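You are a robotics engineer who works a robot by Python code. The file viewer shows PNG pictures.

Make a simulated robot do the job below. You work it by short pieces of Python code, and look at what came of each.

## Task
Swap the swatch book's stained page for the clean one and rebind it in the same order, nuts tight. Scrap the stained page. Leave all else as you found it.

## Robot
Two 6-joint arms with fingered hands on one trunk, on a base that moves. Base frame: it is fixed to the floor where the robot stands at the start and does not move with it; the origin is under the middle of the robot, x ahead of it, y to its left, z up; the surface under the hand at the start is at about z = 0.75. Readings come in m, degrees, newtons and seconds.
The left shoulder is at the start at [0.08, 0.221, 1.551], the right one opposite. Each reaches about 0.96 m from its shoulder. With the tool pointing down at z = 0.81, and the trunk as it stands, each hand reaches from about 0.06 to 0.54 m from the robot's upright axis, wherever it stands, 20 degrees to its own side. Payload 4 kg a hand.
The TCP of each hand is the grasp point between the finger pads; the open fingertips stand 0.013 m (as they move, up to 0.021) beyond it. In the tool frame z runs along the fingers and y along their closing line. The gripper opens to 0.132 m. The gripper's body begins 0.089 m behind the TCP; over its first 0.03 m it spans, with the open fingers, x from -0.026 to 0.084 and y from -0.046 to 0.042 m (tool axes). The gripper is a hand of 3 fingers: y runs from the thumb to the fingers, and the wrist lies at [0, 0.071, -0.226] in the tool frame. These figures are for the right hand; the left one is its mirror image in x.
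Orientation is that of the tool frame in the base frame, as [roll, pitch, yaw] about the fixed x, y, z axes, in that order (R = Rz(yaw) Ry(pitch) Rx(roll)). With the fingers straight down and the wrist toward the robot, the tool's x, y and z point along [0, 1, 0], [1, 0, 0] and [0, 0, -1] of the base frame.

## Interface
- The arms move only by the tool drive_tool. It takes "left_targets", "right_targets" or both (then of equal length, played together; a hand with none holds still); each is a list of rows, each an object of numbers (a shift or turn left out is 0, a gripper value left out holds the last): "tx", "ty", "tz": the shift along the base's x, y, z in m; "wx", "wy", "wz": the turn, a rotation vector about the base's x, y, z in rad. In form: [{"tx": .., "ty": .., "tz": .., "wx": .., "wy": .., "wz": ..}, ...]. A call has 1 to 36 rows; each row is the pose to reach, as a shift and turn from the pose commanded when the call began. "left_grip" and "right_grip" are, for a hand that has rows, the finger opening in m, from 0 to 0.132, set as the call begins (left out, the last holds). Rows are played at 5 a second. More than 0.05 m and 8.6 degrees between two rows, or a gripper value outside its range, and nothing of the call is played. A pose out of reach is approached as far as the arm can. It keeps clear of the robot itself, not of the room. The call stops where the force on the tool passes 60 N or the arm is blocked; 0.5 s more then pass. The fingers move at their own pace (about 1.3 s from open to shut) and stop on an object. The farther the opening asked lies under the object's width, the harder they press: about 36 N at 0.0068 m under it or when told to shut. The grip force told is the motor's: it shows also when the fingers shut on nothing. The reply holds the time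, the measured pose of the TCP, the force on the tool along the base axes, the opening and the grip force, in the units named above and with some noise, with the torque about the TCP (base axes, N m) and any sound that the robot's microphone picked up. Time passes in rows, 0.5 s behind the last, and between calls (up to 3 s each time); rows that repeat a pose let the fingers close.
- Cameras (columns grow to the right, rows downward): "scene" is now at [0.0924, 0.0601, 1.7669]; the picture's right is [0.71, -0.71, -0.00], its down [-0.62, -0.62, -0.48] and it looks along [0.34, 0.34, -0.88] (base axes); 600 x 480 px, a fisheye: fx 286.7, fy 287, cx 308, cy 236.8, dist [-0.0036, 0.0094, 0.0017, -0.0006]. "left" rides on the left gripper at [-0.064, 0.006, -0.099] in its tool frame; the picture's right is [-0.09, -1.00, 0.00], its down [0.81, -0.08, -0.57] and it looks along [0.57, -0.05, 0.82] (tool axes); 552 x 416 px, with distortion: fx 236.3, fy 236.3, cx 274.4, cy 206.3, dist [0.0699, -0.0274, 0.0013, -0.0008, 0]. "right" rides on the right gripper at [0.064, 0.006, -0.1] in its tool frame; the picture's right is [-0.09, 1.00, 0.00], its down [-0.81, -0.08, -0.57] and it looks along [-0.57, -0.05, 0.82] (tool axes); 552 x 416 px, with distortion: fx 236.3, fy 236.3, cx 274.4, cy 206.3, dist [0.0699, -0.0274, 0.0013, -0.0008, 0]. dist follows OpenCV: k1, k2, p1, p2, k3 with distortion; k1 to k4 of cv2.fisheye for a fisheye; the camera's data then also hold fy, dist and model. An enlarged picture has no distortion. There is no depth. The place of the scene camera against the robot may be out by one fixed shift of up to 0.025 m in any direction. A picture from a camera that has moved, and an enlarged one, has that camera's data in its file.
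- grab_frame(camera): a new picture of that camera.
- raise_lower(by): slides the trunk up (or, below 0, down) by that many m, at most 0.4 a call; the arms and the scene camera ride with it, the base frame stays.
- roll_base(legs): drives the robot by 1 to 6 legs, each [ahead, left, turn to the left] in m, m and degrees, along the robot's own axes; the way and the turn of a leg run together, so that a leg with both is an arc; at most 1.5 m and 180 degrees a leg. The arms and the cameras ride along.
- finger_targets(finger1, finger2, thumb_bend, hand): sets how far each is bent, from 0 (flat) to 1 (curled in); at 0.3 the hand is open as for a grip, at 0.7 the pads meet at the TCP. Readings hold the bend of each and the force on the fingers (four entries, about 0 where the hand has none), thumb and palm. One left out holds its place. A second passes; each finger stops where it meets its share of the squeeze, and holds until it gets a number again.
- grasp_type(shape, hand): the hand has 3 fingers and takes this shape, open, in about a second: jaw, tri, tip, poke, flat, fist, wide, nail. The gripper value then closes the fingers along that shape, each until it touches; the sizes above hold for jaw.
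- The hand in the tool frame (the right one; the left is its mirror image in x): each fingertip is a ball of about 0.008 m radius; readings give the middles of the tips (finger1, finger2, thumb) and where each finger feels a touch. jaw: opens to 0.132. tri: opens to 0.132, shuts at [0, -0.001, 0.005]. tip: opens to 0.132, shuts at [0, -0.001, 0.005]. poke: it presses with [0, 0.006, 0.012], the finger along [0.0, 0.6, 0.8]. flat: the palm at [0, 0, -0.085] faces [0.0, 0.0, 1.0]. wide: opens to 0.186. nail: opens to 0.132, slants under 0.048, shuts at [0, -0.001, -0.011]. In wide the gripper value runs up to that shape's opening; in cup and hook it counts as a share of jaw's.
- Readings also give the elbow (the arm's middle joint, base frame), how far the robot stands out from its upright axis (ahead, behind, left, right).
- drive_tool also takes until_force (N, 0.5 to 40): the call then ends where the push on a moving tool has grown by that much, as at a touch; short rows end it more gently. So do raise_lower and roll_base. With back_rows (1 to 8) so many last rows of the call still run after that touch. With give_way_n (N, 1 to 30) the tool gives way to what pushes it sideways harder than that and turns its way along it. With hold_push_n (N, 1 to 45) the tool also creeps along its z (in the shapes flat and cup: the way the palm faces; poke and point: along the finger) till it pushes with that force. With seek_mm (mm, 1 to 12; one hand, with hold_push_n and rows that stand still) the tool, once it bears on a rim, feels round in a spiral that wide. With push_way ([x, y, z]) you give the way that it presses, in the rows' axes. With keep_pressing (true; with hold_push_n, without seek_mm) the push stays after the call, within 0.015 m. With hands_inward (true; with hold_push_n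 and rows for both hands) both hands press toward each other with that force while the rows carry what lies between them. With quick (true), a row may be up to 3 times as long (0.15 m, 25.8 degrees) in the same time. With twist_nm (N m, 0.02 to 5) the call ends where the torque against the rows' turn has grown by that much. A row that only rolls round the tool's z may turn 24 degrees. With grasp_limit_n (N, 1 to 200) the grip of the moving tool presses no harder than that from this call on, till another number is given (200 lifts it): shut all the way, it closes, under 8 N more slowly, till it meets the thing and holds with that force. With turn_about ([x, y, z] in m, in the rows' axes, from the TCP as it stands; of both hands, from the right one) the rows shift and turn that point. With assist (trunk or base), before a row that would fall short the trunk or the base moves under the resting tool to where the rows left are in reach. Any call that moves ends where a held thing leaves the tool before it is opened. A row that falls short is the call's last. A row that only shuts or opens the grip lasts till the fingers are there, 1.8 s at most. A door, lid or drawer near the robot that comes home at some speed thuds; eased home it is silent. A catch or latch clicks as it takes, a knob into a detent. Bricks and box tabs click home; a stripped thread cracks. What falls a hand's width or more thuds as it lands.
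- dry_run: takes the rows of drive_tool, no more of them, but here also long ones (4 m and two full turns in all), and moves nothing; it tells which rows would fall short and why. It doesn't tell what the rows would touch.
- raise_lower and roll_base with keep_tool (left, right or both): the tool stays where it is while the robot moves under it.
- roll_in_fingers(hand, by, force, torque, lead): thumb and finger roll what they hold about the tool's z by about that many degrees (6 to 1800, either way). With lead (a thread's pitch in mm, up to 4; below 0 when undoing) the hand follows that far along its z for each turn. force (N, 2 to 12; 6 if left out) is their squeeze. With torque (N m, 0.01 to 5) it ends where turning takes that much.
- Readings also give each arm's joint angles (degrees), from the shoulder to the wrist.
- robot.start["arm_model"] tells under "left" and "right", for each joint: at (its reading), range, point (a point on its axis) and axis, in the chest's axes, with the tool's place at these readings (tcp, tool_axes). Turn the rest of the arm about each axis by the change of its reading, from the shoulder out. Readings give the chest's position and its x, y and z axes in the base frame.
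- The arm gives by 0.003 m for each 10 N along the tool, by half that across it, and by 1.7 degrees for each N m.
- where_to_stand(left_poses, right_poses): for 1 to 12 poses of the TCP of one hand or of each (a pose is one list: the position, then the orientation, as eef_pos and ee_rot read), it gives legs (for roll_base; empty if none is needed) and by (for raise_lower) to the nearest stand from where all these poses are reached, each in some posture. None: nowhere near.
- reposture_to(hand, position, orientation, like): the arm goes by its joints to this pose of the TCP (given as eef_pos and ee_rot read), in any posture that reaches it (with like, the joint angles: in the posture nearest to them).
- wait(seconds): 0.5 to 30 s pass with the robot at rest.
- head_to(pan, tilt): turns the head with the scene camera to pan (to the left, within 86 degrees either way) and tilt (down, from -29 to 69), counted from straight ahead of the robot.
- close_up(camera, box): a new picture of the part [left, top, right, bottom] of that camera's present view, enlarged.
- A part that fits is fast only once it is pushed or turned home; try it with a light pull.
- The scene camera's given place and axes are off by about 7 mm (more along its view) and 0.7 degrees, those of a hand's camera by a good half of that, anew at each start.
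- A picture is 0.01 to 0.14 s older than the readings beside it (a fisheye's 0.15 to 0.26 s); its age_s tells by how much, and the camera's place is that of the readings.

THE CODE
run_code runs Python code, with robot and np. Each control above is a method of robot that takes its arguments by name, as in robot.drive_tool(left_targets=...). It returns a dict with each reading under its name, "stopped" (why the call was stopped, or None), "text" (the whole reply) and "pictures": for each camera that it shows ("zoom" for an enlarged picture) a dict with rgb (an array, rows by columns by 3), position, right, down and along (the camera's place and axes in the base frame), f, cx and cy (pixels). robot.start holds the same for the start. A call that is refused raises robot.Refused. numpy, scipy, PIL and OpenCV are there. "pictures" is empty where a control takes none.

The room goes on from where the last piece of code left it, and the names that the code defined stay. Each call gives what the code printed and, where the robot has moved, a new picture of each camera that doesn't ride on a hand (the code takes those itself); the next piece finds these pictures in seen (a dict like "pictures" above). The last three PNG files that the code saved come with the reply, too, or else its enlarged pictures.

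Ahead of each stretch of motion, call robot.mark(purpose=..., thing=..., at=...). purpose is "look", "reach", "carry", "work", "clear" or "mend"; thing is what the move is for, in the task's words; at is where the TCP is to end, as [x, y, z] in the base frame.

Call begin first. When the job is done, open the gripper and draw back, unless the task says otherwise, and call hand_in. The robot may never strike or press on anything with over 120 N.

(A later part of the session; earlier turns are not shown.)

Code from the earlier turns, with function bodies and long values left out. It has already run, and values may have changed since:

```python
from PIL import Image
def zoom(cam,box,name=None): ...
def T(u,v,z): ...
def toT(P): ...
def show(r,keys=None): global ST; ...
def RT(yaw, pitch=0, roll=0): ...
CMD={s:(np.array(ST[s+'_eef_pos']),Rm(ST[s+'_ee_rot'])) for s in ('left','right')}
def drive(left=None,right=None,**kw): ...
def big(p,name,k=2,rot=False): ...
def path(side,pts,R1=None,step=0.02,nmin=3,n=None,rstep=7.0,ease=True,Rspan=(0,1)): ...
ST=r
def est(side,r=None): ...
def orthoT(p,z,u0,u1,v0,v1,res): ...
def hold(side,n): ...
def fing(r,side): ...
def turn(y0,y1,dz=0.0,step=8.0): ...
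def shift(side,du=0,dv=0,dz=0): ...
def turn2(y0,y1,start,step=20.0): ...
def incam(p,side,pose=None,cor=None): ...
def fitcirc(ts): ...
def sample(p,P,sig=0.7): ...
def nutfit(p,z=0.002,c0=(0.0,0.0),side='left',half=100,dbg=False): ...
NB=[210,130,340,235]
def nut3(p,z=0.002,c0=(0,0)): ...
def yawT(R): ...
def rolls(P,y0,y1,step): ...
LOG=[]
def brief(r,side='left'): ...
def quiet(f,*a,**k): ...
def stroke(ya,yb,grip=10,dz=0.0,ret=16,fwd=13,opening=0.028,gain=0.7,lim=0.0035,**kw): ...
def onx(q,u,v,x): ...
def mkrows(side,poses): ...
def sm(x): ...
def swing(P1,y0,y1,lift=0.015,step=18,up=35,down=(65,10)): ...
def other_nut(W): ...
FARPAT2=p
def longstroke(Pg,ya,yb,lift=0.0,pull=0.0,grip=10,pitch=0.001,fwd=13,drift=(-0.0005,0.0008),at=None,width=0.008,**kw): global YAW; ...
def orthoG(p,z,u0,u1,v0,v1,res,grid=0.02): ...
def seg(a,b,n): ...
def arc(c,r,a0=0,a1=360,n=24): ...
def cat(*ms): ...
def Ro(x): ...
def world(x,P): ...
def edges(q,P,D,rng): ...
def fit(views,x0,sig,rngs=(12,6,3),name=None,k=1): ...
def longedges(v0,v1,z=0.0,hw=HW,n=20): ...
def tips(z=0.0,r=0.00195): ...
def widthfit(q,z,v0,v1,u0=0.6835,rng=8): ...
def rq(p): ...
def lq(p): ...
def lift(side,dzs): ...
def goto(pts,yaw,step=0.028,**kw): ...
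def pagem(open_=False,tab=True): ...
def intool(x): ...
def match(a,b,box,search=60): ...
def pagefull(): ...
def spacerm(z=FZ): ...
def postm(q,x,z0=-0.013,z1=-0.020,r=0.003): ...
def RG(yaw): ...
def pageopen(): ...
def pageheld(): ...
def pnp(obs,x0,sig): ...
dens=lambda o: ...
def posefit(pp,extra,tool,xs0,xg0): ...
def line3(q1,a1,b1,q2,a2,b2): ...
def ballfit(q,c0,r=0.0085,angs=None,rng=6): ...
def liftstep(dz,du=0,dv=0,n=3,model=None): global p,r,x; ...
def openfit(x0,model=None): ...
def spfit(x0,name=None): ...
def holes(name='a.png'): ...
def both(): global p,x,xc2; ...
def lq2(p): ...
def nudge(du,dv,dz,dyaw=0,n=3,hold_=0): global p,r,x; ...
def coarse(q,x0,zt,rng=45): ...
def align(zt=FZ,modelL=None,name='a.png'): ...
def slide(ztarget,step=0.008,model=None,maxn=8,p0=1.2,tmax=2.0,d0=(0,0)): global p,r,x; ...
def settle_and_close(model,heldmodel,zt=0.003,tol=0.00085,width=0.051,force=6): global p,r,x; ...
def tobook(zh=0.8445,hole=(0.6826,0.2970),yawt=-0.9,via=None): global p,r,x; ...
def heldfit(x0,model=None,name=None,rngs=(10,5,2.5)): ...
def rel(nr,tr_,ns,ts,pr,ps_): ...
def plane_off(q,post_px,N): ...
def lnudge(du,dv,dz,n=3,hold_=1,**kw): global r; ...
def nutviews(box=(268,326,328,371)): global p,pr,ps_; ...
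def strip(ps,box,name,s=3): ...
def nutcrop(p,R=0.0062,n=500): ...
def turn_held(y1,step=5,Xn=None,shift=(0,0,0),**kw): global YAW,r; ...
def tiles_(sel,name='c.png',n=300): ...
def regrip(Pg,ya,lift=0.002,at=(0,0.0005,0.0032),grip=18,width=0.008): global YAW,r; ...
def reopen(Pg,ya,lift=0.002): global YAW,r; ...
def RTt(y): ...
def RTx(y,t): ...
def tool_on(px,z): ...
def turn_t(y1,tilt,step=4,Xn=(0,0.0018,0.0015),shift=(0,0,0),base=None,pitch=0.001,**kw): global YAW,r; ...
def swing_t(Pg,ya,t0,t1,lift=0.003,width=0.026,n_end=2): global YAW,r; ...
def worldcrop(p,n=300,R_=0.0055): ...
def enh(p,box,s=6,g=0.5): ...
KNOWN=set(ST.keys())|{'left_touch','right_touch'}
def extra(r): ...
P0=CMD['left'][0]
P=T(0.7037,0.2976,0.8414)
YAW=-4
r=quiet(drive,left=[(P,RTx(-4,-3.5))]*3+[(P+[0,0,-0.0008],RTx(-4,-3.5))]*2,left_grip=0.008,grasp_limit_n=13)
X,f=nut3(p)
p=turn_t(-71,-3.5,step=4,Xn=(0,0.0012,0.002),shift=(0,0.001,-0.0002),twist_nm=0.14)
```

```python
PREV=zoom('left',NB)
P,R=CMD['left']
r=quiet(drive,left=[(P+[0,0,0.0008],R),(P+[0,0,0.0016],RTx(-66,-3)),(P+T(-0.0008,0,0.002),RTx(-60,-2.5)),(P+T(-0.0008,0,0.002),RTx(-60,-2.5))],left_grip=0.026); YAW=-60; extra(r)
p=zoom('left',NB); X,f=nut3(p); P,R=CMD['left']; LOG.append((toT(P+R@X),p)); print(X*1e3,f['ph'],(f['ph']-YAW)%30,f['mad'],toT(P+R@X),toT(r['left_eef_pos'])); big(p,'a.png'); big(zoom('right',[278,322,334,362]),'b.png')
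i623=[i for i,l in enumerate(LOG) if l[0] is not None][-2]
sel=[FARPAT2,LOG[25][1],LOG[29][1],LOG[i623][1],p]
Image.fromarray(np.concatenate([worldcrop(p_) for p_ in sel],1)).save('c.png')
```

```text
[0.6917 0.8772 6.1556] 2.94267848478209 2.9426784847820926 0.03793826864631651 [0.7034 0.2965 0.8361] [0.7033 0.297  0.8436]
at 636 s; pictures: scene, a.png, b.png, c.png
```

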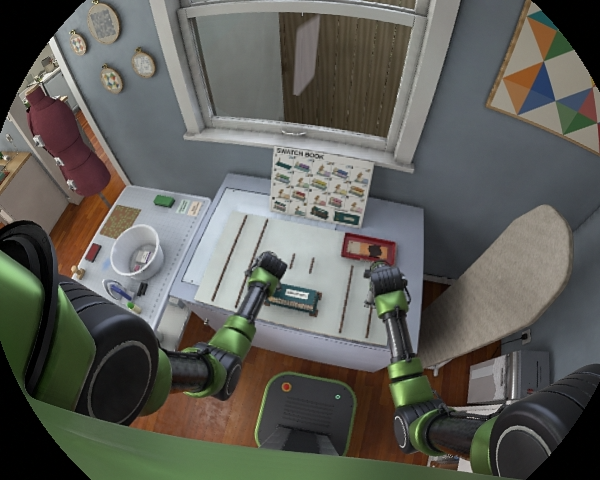

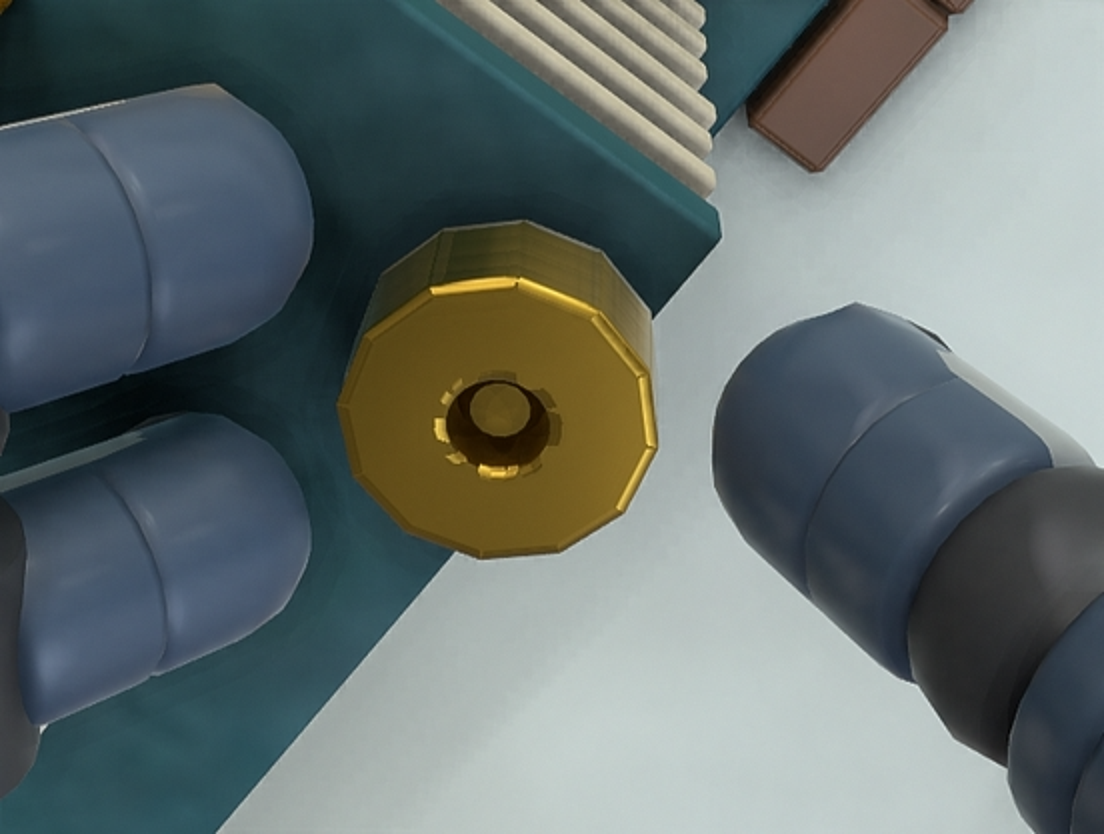

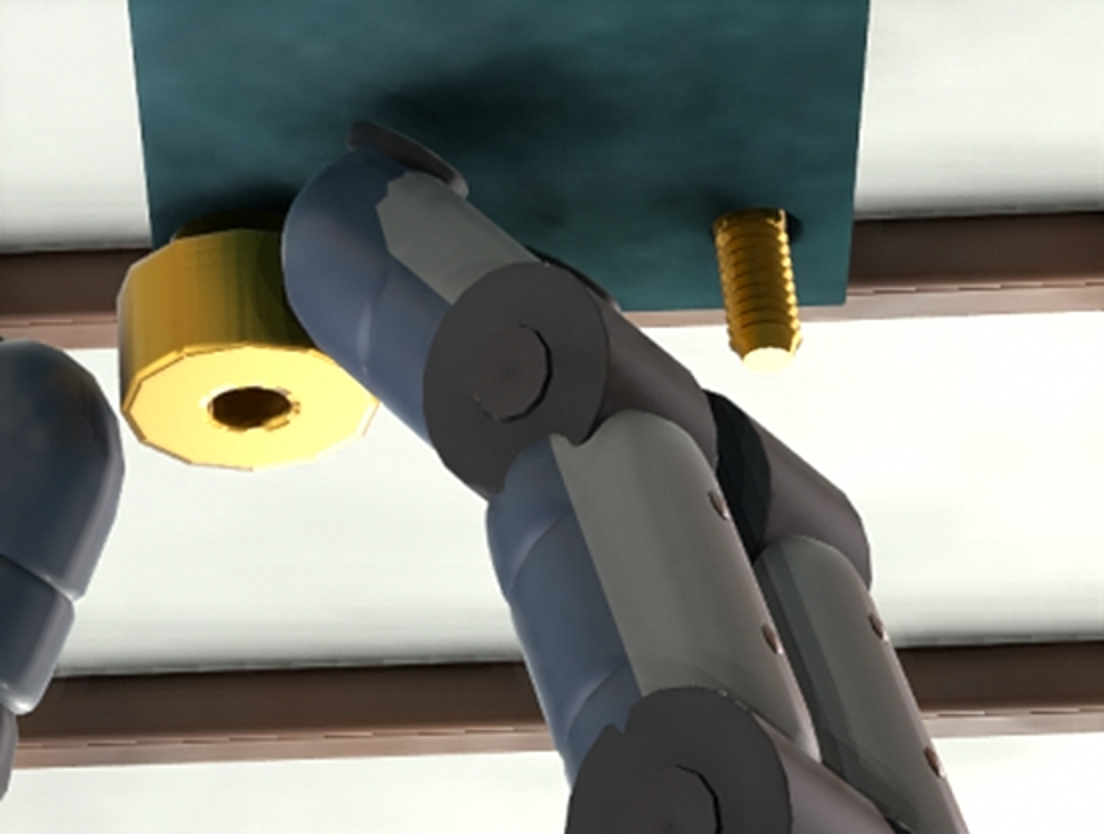

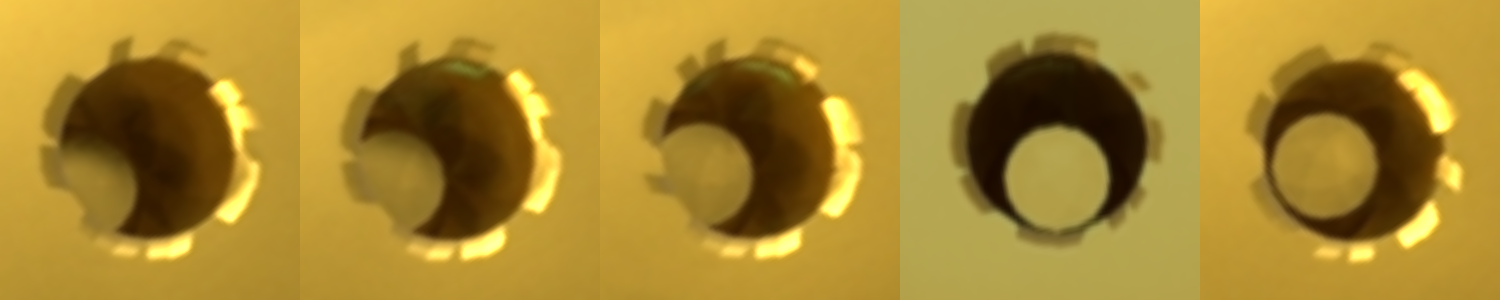

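```python
P0=CMD['left'][0]; P=T(0.7036,0.2980,0.8402)
ps=[]
for t in np.arange(1,8)/7:
    s_=0.5*t+0.5*sm(t); ps.append((P0+(P-P0)*[s_,s_,t**2],RTx(-60+50*s_,-2.5-1.5*s_)))
r=quiet(drive,left=ps,left_grip=0.025); extra(r); YAW=-10
r=quiet(drive,left=hold('left',4),hold_push_n=3); extra(r); show(r,['left'])
p=zoom('left',NB); X,f=nut3(p); print('free',X*1e3,f['ph'],(f['ph']-YAW)%30,f['mad'],r.get('left_mean force'),toT(r['left_eef_pos'])); big(p,'a.png'); big(zoom('right',[278,322,334,362]),'b.png')
```

```text
t 638.8 stopped: None
L T [0.7018 0.2972 0.8405] rot [176.0, -0.2, -0.4] F [-2.0, -0.2, 4.4] M [-0.06, 0.04, 0.0] w 0.0252 gf 0.1 q [-7.9, 7.3, 0.0, 64.5, -37.7, -73.4, -81.3]
free [0.1782 0.3963 1.5541] 23.7515802738583 3.751580273858295 0.06586517972526247 [-0.59, -0.02, 2.56] [0.7018 0.2972 0.8405]
at 639 s; pictures: scene, a.png, b.png
```

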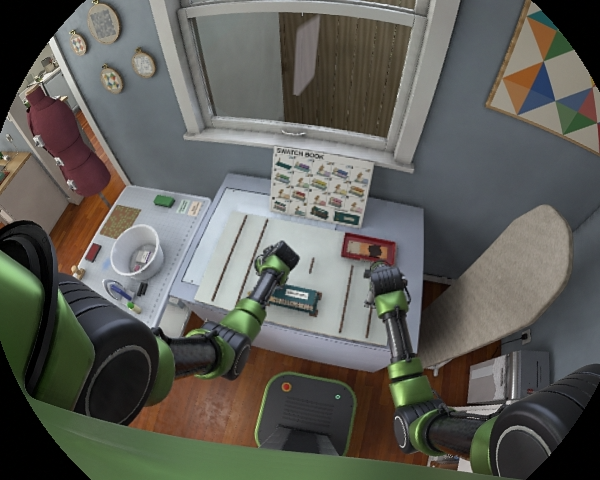

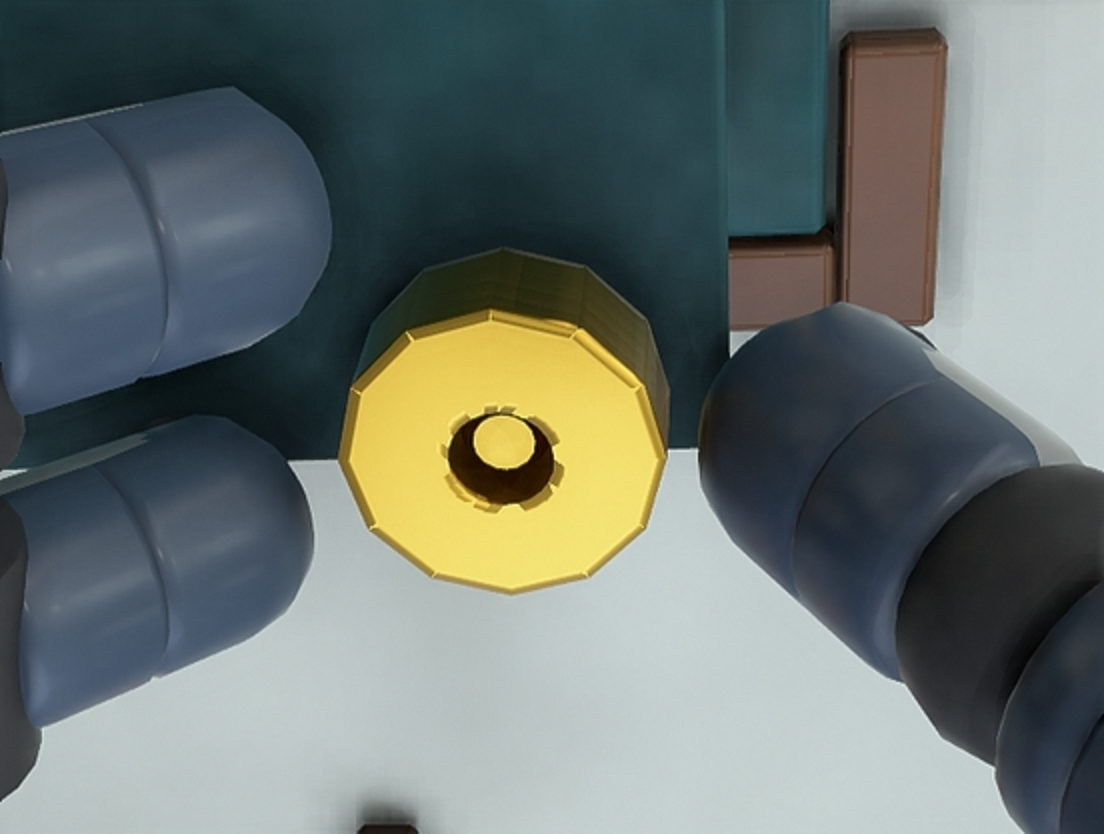

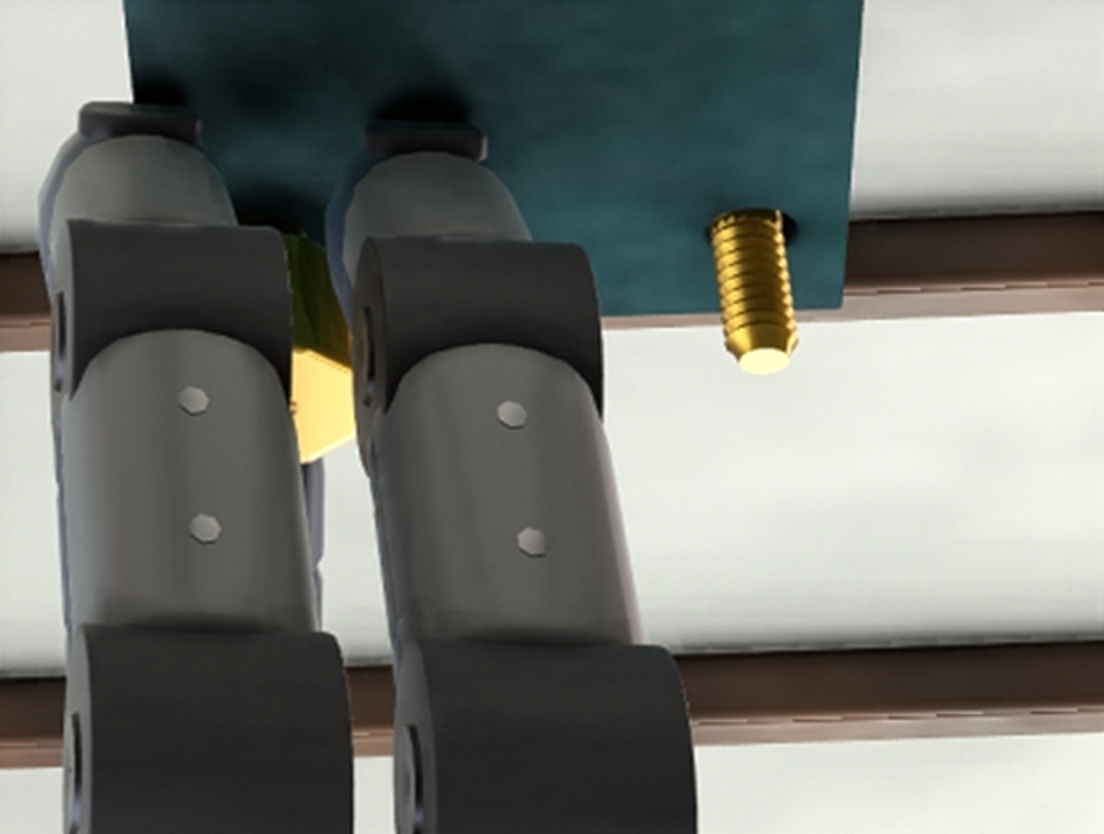

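```python
P,R=CMD['left']; P=P+T(0.0008,0.0004,0)
r=quiet(drive,left=[(P,R)]*5,left_grip=0.008,grasp_limit_n=16,hold_push_n=3); extra(r); show(r,['left']); fing(r,'left')
p=zoom('left',NB); X,f=nut3(p); print('held',X*1e3,f['ph'],(f['ph']-YAW)%30,f['mad']); big(p,'c.png')
tz=[t[2] if t else 9 for t in r.get('left_touch') or [None]]
if tz[-1]<0.008 and r['left_grip_width']>0.013:
    YAW=yawT(CMD['left'][1]); YAW=(YAW+90)%360-90
    p=turn_t(-71,-4,step=4,Xn=(0,0.0018,0.0015),hold_push_n=2.5,twist_nm=0.16); extra(r); big(p,'a.png'); big(zoom('right',[278,322,334,362]),'b.png')
```

```text
t 640.2 stopped: None
L T [0.7042 0.2982 0.8389] rot [176.0, -0.1, 0.2] F [0.1, 4.5, 1.2] M [0.02, 0.01, 0.01] w 0.0148 gf 15.8 q [-7.7, 7.6, 0.0, 64.1, -37.8, -73.5, -80.9]
  tips [[-0.0119, 0.0132, 0.0043], [0.0122, 0.012, 0.0037], [0.0003, -0.0138, 0.0028]] ff [6.6, 5.4, 0.1, 0.1, 15.5, 0.1] touch [[-0.0093, 0.0101, 0.006], [0.0071, 0.0077, 0.003], [0.0, -0.008, 0.0037]] meanF [-0.36, 1.81, 1.8] {}
held [-0.8815  2.4884  0.5358] 24.03239133569203 4.032391335692026 0.09889278215128965
yaw -71.4 nut tool [0.1245 2.7535 3.1722] ph 11.6 ph-yaw 23.0 mad 0.27
t 644.1 stopped: None
L T [0.7068 0.2968 0.8406] rot [175.9, 0.0, -61.4] F [-0.4, 0.3, 3.4] M [-0.01, 0.0, 0.04] w 0.0072 gf 0.3 q [-3.0, 0.4, 0.0, 72.7, -19.1, -40.6, -147.8]
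  tips [[-0.0117, 0.0121, 0.0045], [0.0116, 0.0106, 0.0036], [-0.0007, -0.0124, 0.0047]] ff [2.5, 1.1, 0.0, 0.1, 1.7, 0.0] touch [[-0.0081, 0.0102, 0.013], [0.0145, 0.0078, 0.0124], [0.0016, -0.0085, 0.005]] meanF None {}
[]
at 644 s; pictures: scene, c.png, a.png, b.png
```

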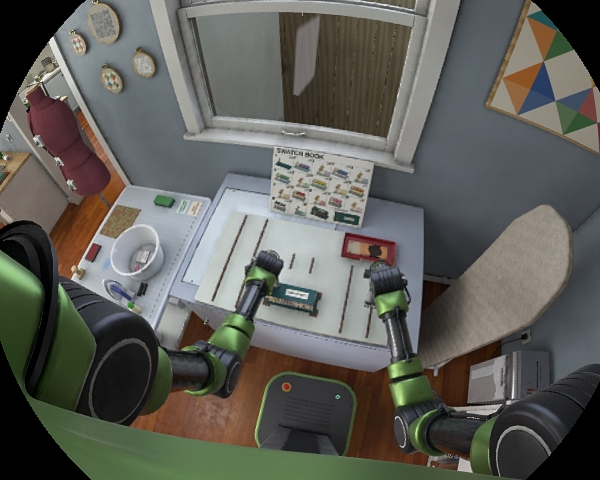

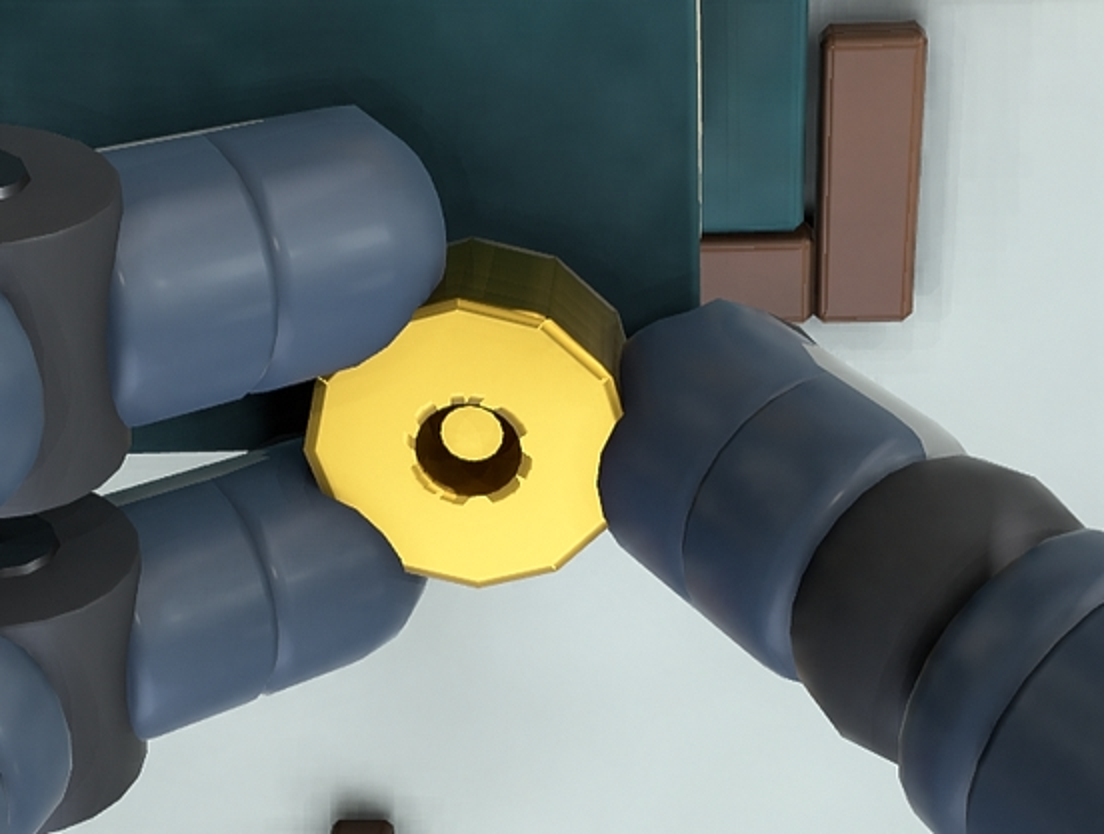

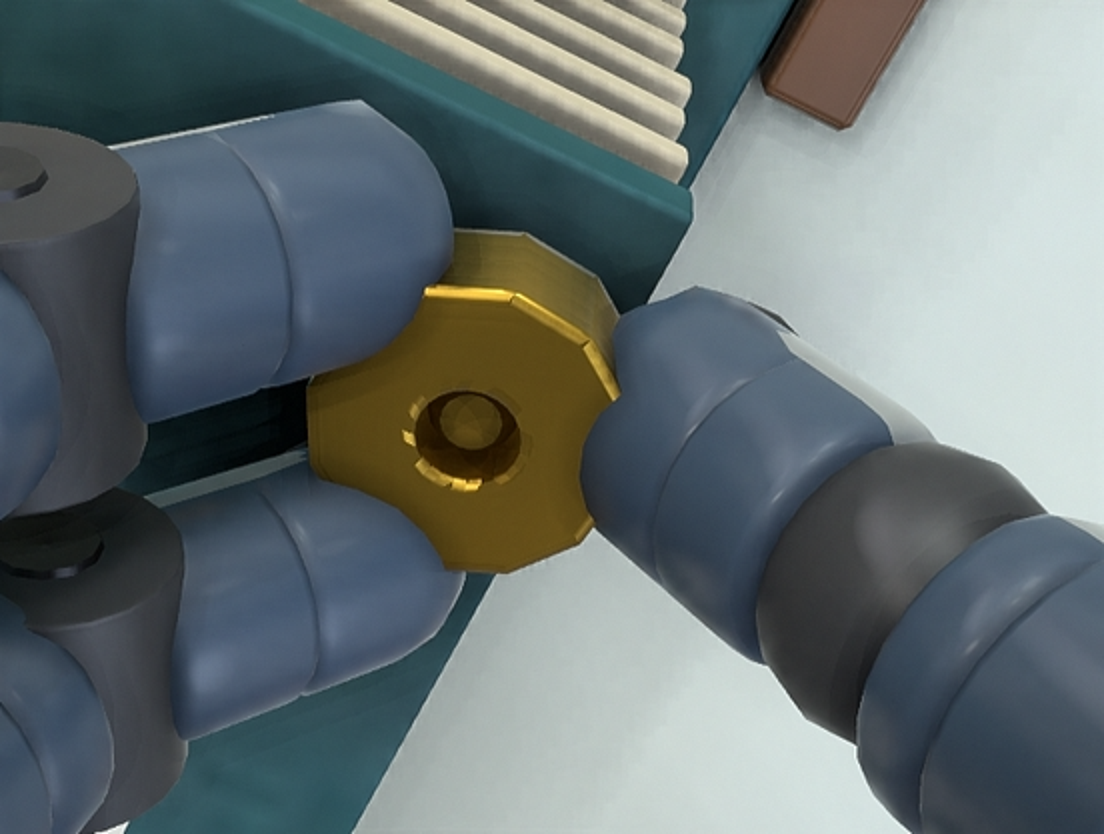

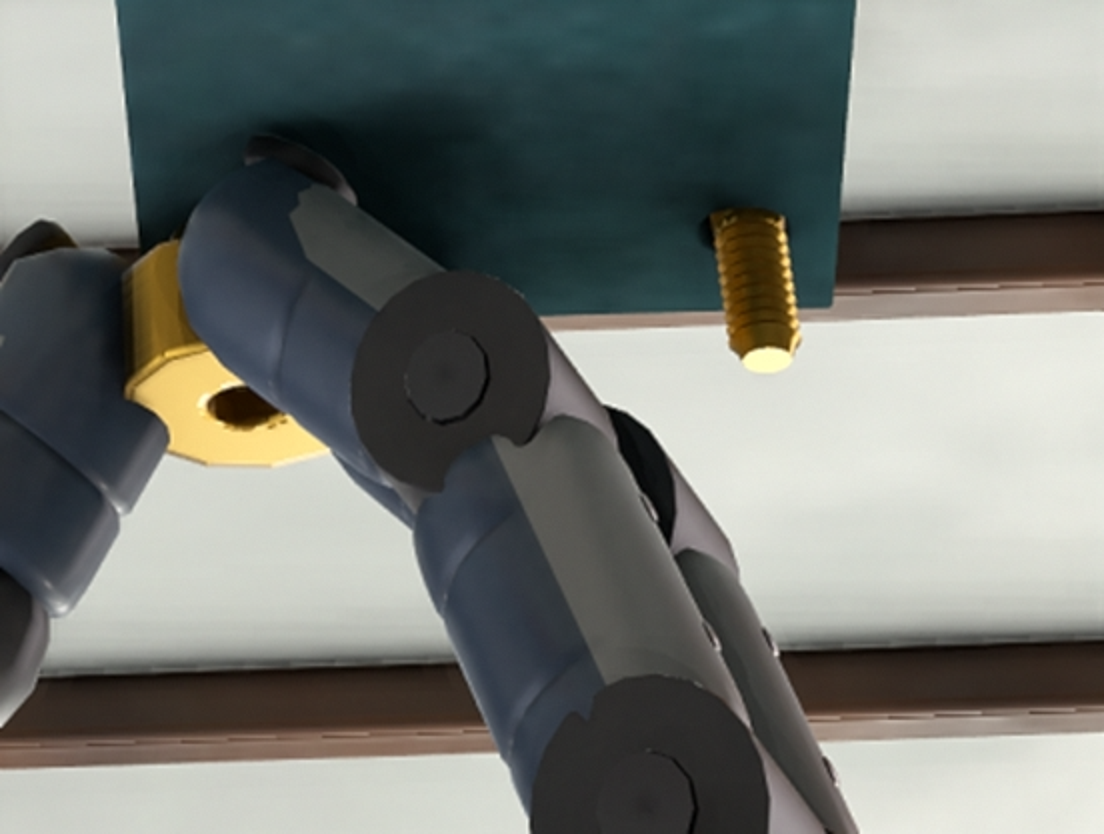

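```python
P0,R0_=CMD['left']; G=T(0.660,0.3885,0.787)
robot.mark(purpose="clear",thing="far nut",at=[float(x) for x in P0+[0,0,0.02]])
r=quiet(drive,left=[(P0+[0,0,0.001],R0_),(P0+[0,0,0.006],RTx(-69,-3)),(P0+T(-0.001,0.001,0.016),RTx(-62,-2))],left_grip=0.032); extra(r); YAW=-62
p=zoom('left',NB); X,f=nut3(p,z=0.018); print(X*1e3,f['ph'],(f['ph']-YAW)%30,f['mad']); FARNOW=p; big(zoom('right',[278,322,334,362]),'b.png')
robot.mark(purpose="reach",thing="near nut on the mat",at=[float(x) for x in G])
P0=CMD['left'][0]; n=22; ps=[]
for t in np.arange(1,n+1)/n:
    a=min(1,t/0.85); a=0.5*a+0.5*sm(a); b=sm(min(1,t/0.7))
    z=P0[2]+0.012*sm(t/0.2); z=z+(G[2]-z)*sm((t-0.52)/0.48)
    Pp=P0+(G-P0)*b; Pp[2]=z; ps.append((Pp,RTx(-62+267*a,-2*(1-a))))
d=robot.dry_run(left_targets=mkrows('left',ps)); print(d['text'][:300])
print(np.array([np.r_[toT(a),(yawT(b)+90)%360-90] for a,b in ps]).round(3))
PS_=ps
```

```text
[ 1.2528  1.5668 18.7506] 21.491165891380106 23.491165891380106 0.030215734568819937
every row is in reach
left fingertips at the last pose, as now bent (base frame): [[0.577, 0.523, 0.78], [0.558, 0.509, 0.781], [0.596, 0.476, 0.782]]
[[  0.705   0.299   0.858 -53.756]
 [  0.704   0.302   0.862 -43.467]
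 [  0.701   0.307   0.866 -31.378]
 [  0.698   0.313   0.868 -17.732]
 [  0.694   0.32    0.869  -2.776]
 [  0.69    0.328   0.869  13.246]
 [  0.686   0.337   0.869  30.088]
 [  0.682   0.346   0.869  47.506]
 [  0.677   0.355   0.869  65.255]
 [  0.673   0.363   0.869  83.09 ]
 [  0.669   0.371   0.869 100.765]
 [  0.666   0.377   0.868 118.036]
 [  0.663   0.383   0.864 134.658]
 [  0.661   0.386   0.857 150.386]
 [  0.66    0.388   0.847 164.975]
 [  0.66    0.388   0.836 178.179]
 [  0.66    0.388   0.825 189.754]
 [  0.66    0.388   0.813 199.455]
 [  0.66    0.388   0.803 205.   ]
 [  0.66    0.388   0.795 205.   ]
 [  0.66    0.388   0.789 205.   ]
 [  0.66    0.388   0.787 205.   ]]
at 645 s; pictures: scene, b.png
```

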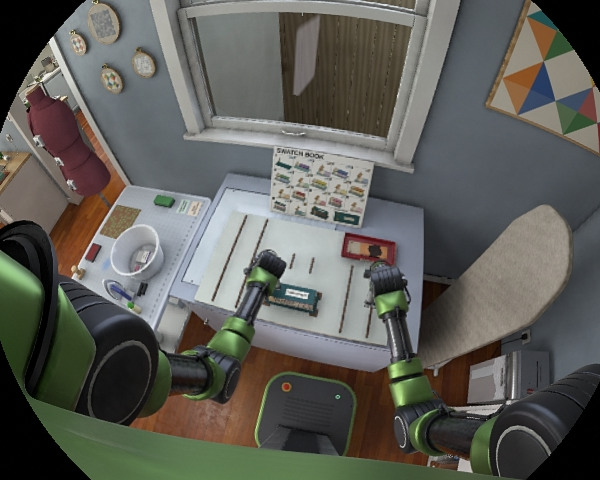

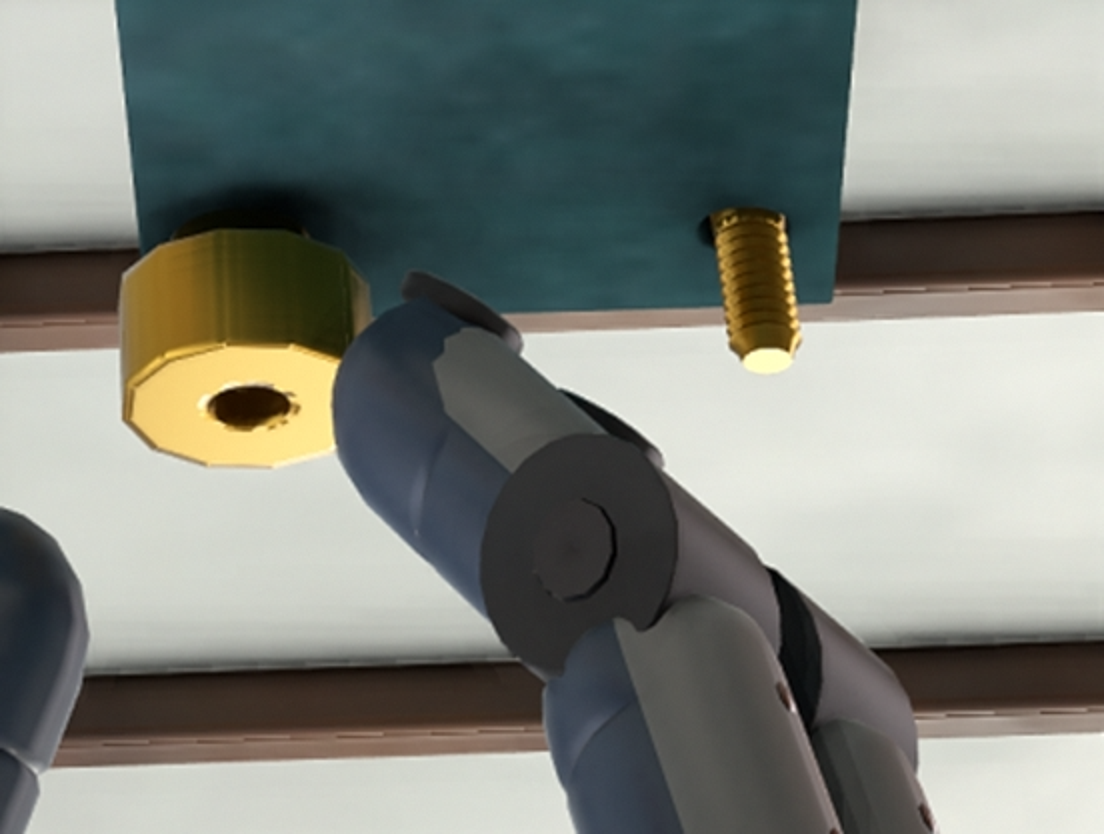

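```python
ps=PS_[:19]+[(T(0.660,0.3885,0.795),RT(205)),(T(0.660,0.3885,0.792),RT(205)),(T(0.660,0.3885,0.792),RT(205))]
r=drive(left=ps,quick=True); extra(r); YAW=205
p=zoom('left',[205,105,345,211]); X,f=nut3(p,z=0.018); P,R=CMD['left']; print(X*1e3,f['ph'],f['mad'],toT(P+R@X)); big(p,'a.png')
big(zoom('right',[278,322,334,362]),'b.png')
```

```text
t 649.8 stopped: None
L T [0.6599 0.3868 0.789 ] rot [179.9, -0.5, -144.9] F [-0.5, 0.7, 0.6] M [0.03, -0.02, -0.02] w 0.0309 gf 0.1 q [24.7, 7.7, 0.0, 53.2, 43.7, -68.4, 70.6]
[-0.2602 -1.8282 16.419 ] 1.3954841815796009 0.018802190239546393 [0.661  0.387  0.7756]
at 650 s; pictures: scene, a.png, b.png
```

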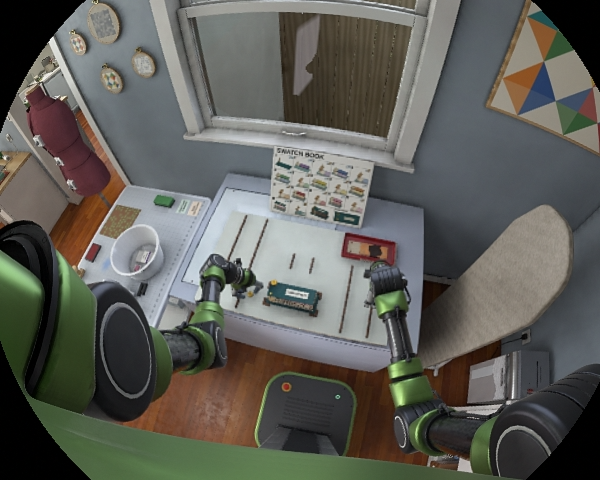

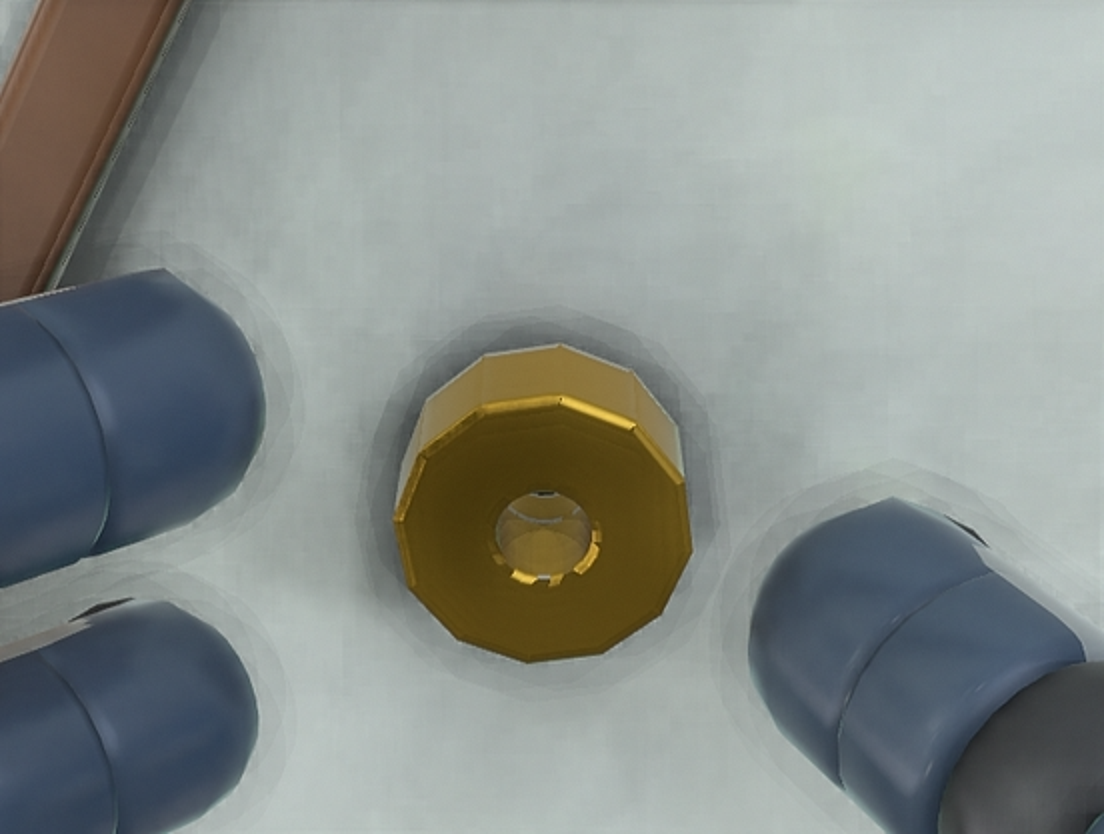

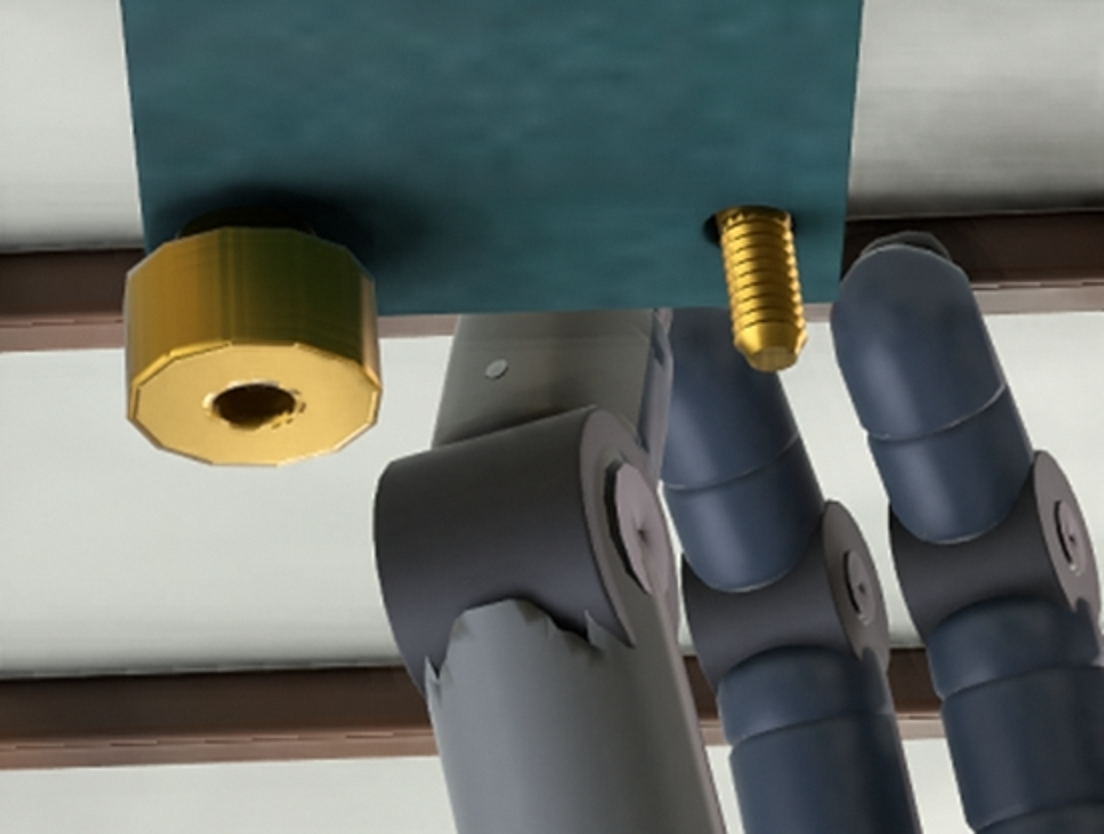

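```python
P0,R=CMD['left']; G=P0+R@np.array([-0.0003,-0.0026,0]); G[2]=0.7772
robot.mark(purpose="reach",thing="near nut on the mat",at=[float(x) for x in G])
ps=[(P0+(G-P0)*[min(1,t*1.6),min(1,t*1.6),t],R) for t in (0.3,0.6,0.82,0.95,1,1)]
r=drive(left=ps,left_grip=0.027,until_force=3); extra(r); print(r.get('left_mean force'))
p=zoom('left',NB); X,f=nut3(p); P,R=CMD['left']; print(X*1e3,f['ph'],f['mad'],toT(P+R@X)); big(p,'a.png')
```

```text
t 651.4 stopped: stopped in row 6 (left hand): the force on the tool changed by as much as was asked; the commanded pose now lies on the row's line, as far along as the tool got
L T [0.6607 0.3852 0.7767] rot [179.9, -0.4, -144.9] F [0.0, -0.4, 0.1] M [-0.02, -0.03, 0.01] w 0.0261 gf 0.0 q [24.3, 9.5, 0.0, 48.3, 44.7, -65.9, 68.4]
EXTRA {'stopped in row 6 (left hand)': "the force on the tool changed by as much as was asked; the commanded pose now lies on the row's line, as far along as the tool got"}
None
[0.1346 0.7438 4.6932] 1.303129846255226 0.01415221984991423 [0.6603 0.3858 0.772 ]
at 651 s; pictures: scene, a.png
```

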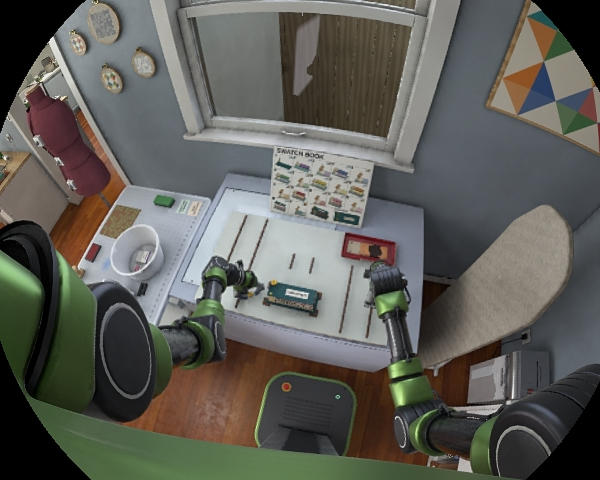

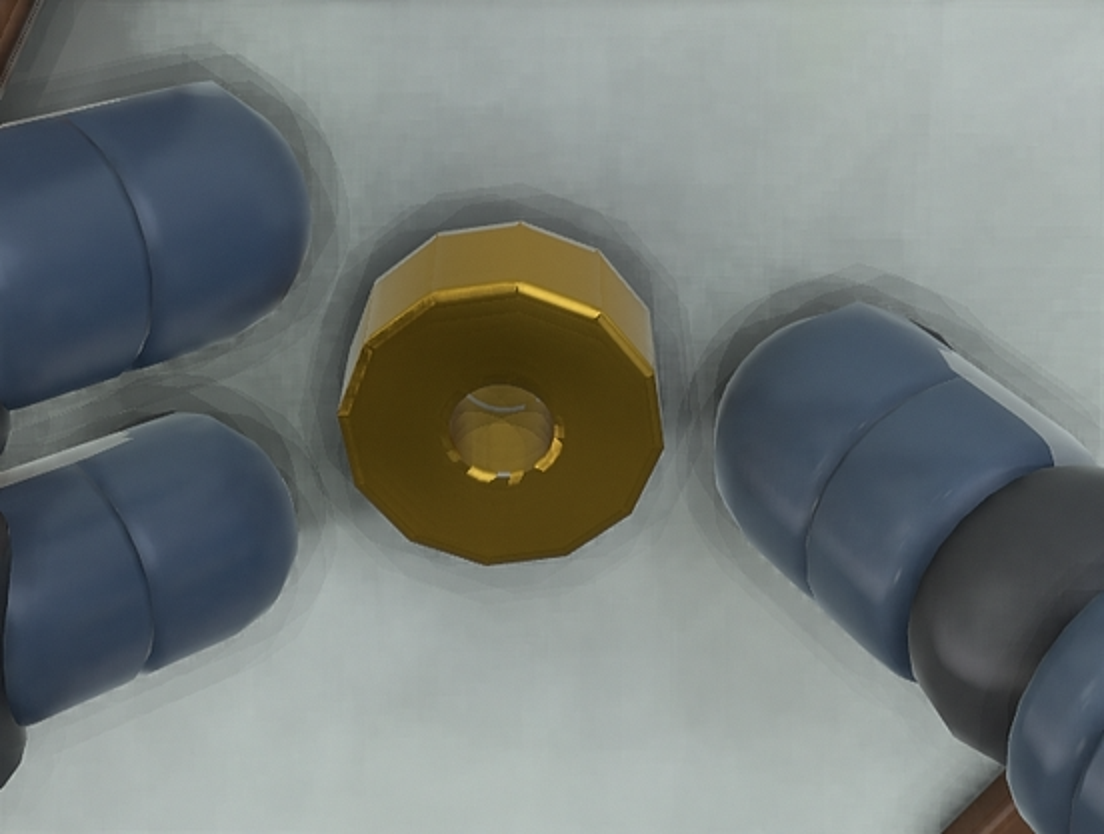

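```python
P,R=CMD['left']; R=RT(205); P=P+[0,0,-0.0012]
r=drive(left=[(P,R)]*4,left_grip=0.008,grasp_limit_n=10); extra(r); fing(r,'left')
p=zoom('left',NB); X,f=nut3(p); print(X*1e3,f['ph'],f['mad']); big(p,'c.png')
if r['left_grip_width']>0.012 and np.abs(X-[0,0.002,0.0025]).max()<0.002:
    Rr=R; tgt=np.array([0.6607,0.2985,0.857]); Pt=T(*tgt)-R@np.r_[X[:2],0]
    robot.mark(purpose="carry",thing="near nut to its post",at=[float(x) for x in Pt])
    t0=toT(P); t1=toT(Pt)
    ps=path('left',[(t0[0],t0[1],0.80),(t0[0],t0[1]-0.012,0.868),(t1[0],t1[1]+0.004,0.868),tuple(t1)],step=0.016)
    r=drive(left=ps+[ps[-1]]); extra(r)
    p=zoom('left',NB); X,f=nut3(p); print(X*1e3,f['ph'],f['mad'],'axis read',toT(np.array(r['left_eef_pos'])+R@X)); big(p,'a.png'); pr=zoom('right',[278,322,334,372]); big(pr,'b.png')
```

```text
t 652.8 stopped: None
L T [0.6605 0.3856 0.776 ] rot [-180.0, 0.0, -144.9] F [0.3, -0.3, 0.4] M [-0.01, -0.02, 0.0] w 0.0141 gf 7.0 q [24.4, 9.5, 0.0, 48.2, 45.0, -65.6, 67.9]
  tips [[-0.0112, 0.0135, 0.0052], [0.0122, 0.0149, 0.005], [-0.0004, -0.0134, 0.0031]] ff [5.2, 4.7, 0.0, 0.1, 8.7, 0.0] touch [[-0.0066, 0.0094, 0.006], [0.0069, 0.0103, 0.0044], [0.002, -0.0084, 0.004]] meanF [0.42, -0.97, 1.95] {}
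[-0.2273  2.5796  1.4711] 7.71734408588768 0.059048256984996564
t 656.3 stopped: None
L T [0.6619 0.2957 0.8572] rot [-180.0, -0.1, -145.0] F [0.0, -0.2, -0.5] M [0.0, 0.01, -0.01] w 0.0142 gf 7.1 q [10.5, -2.9, 0.0, 78.5, 41.6, -69.9, 91.2]
[0.6647 2.2879 3.0937] 6.710602509415227 0.06010253043879123 axis read [0.6603 0.2974 0.8541]
at 656 s; pictures: scene, c.png, a.png, b.png
```

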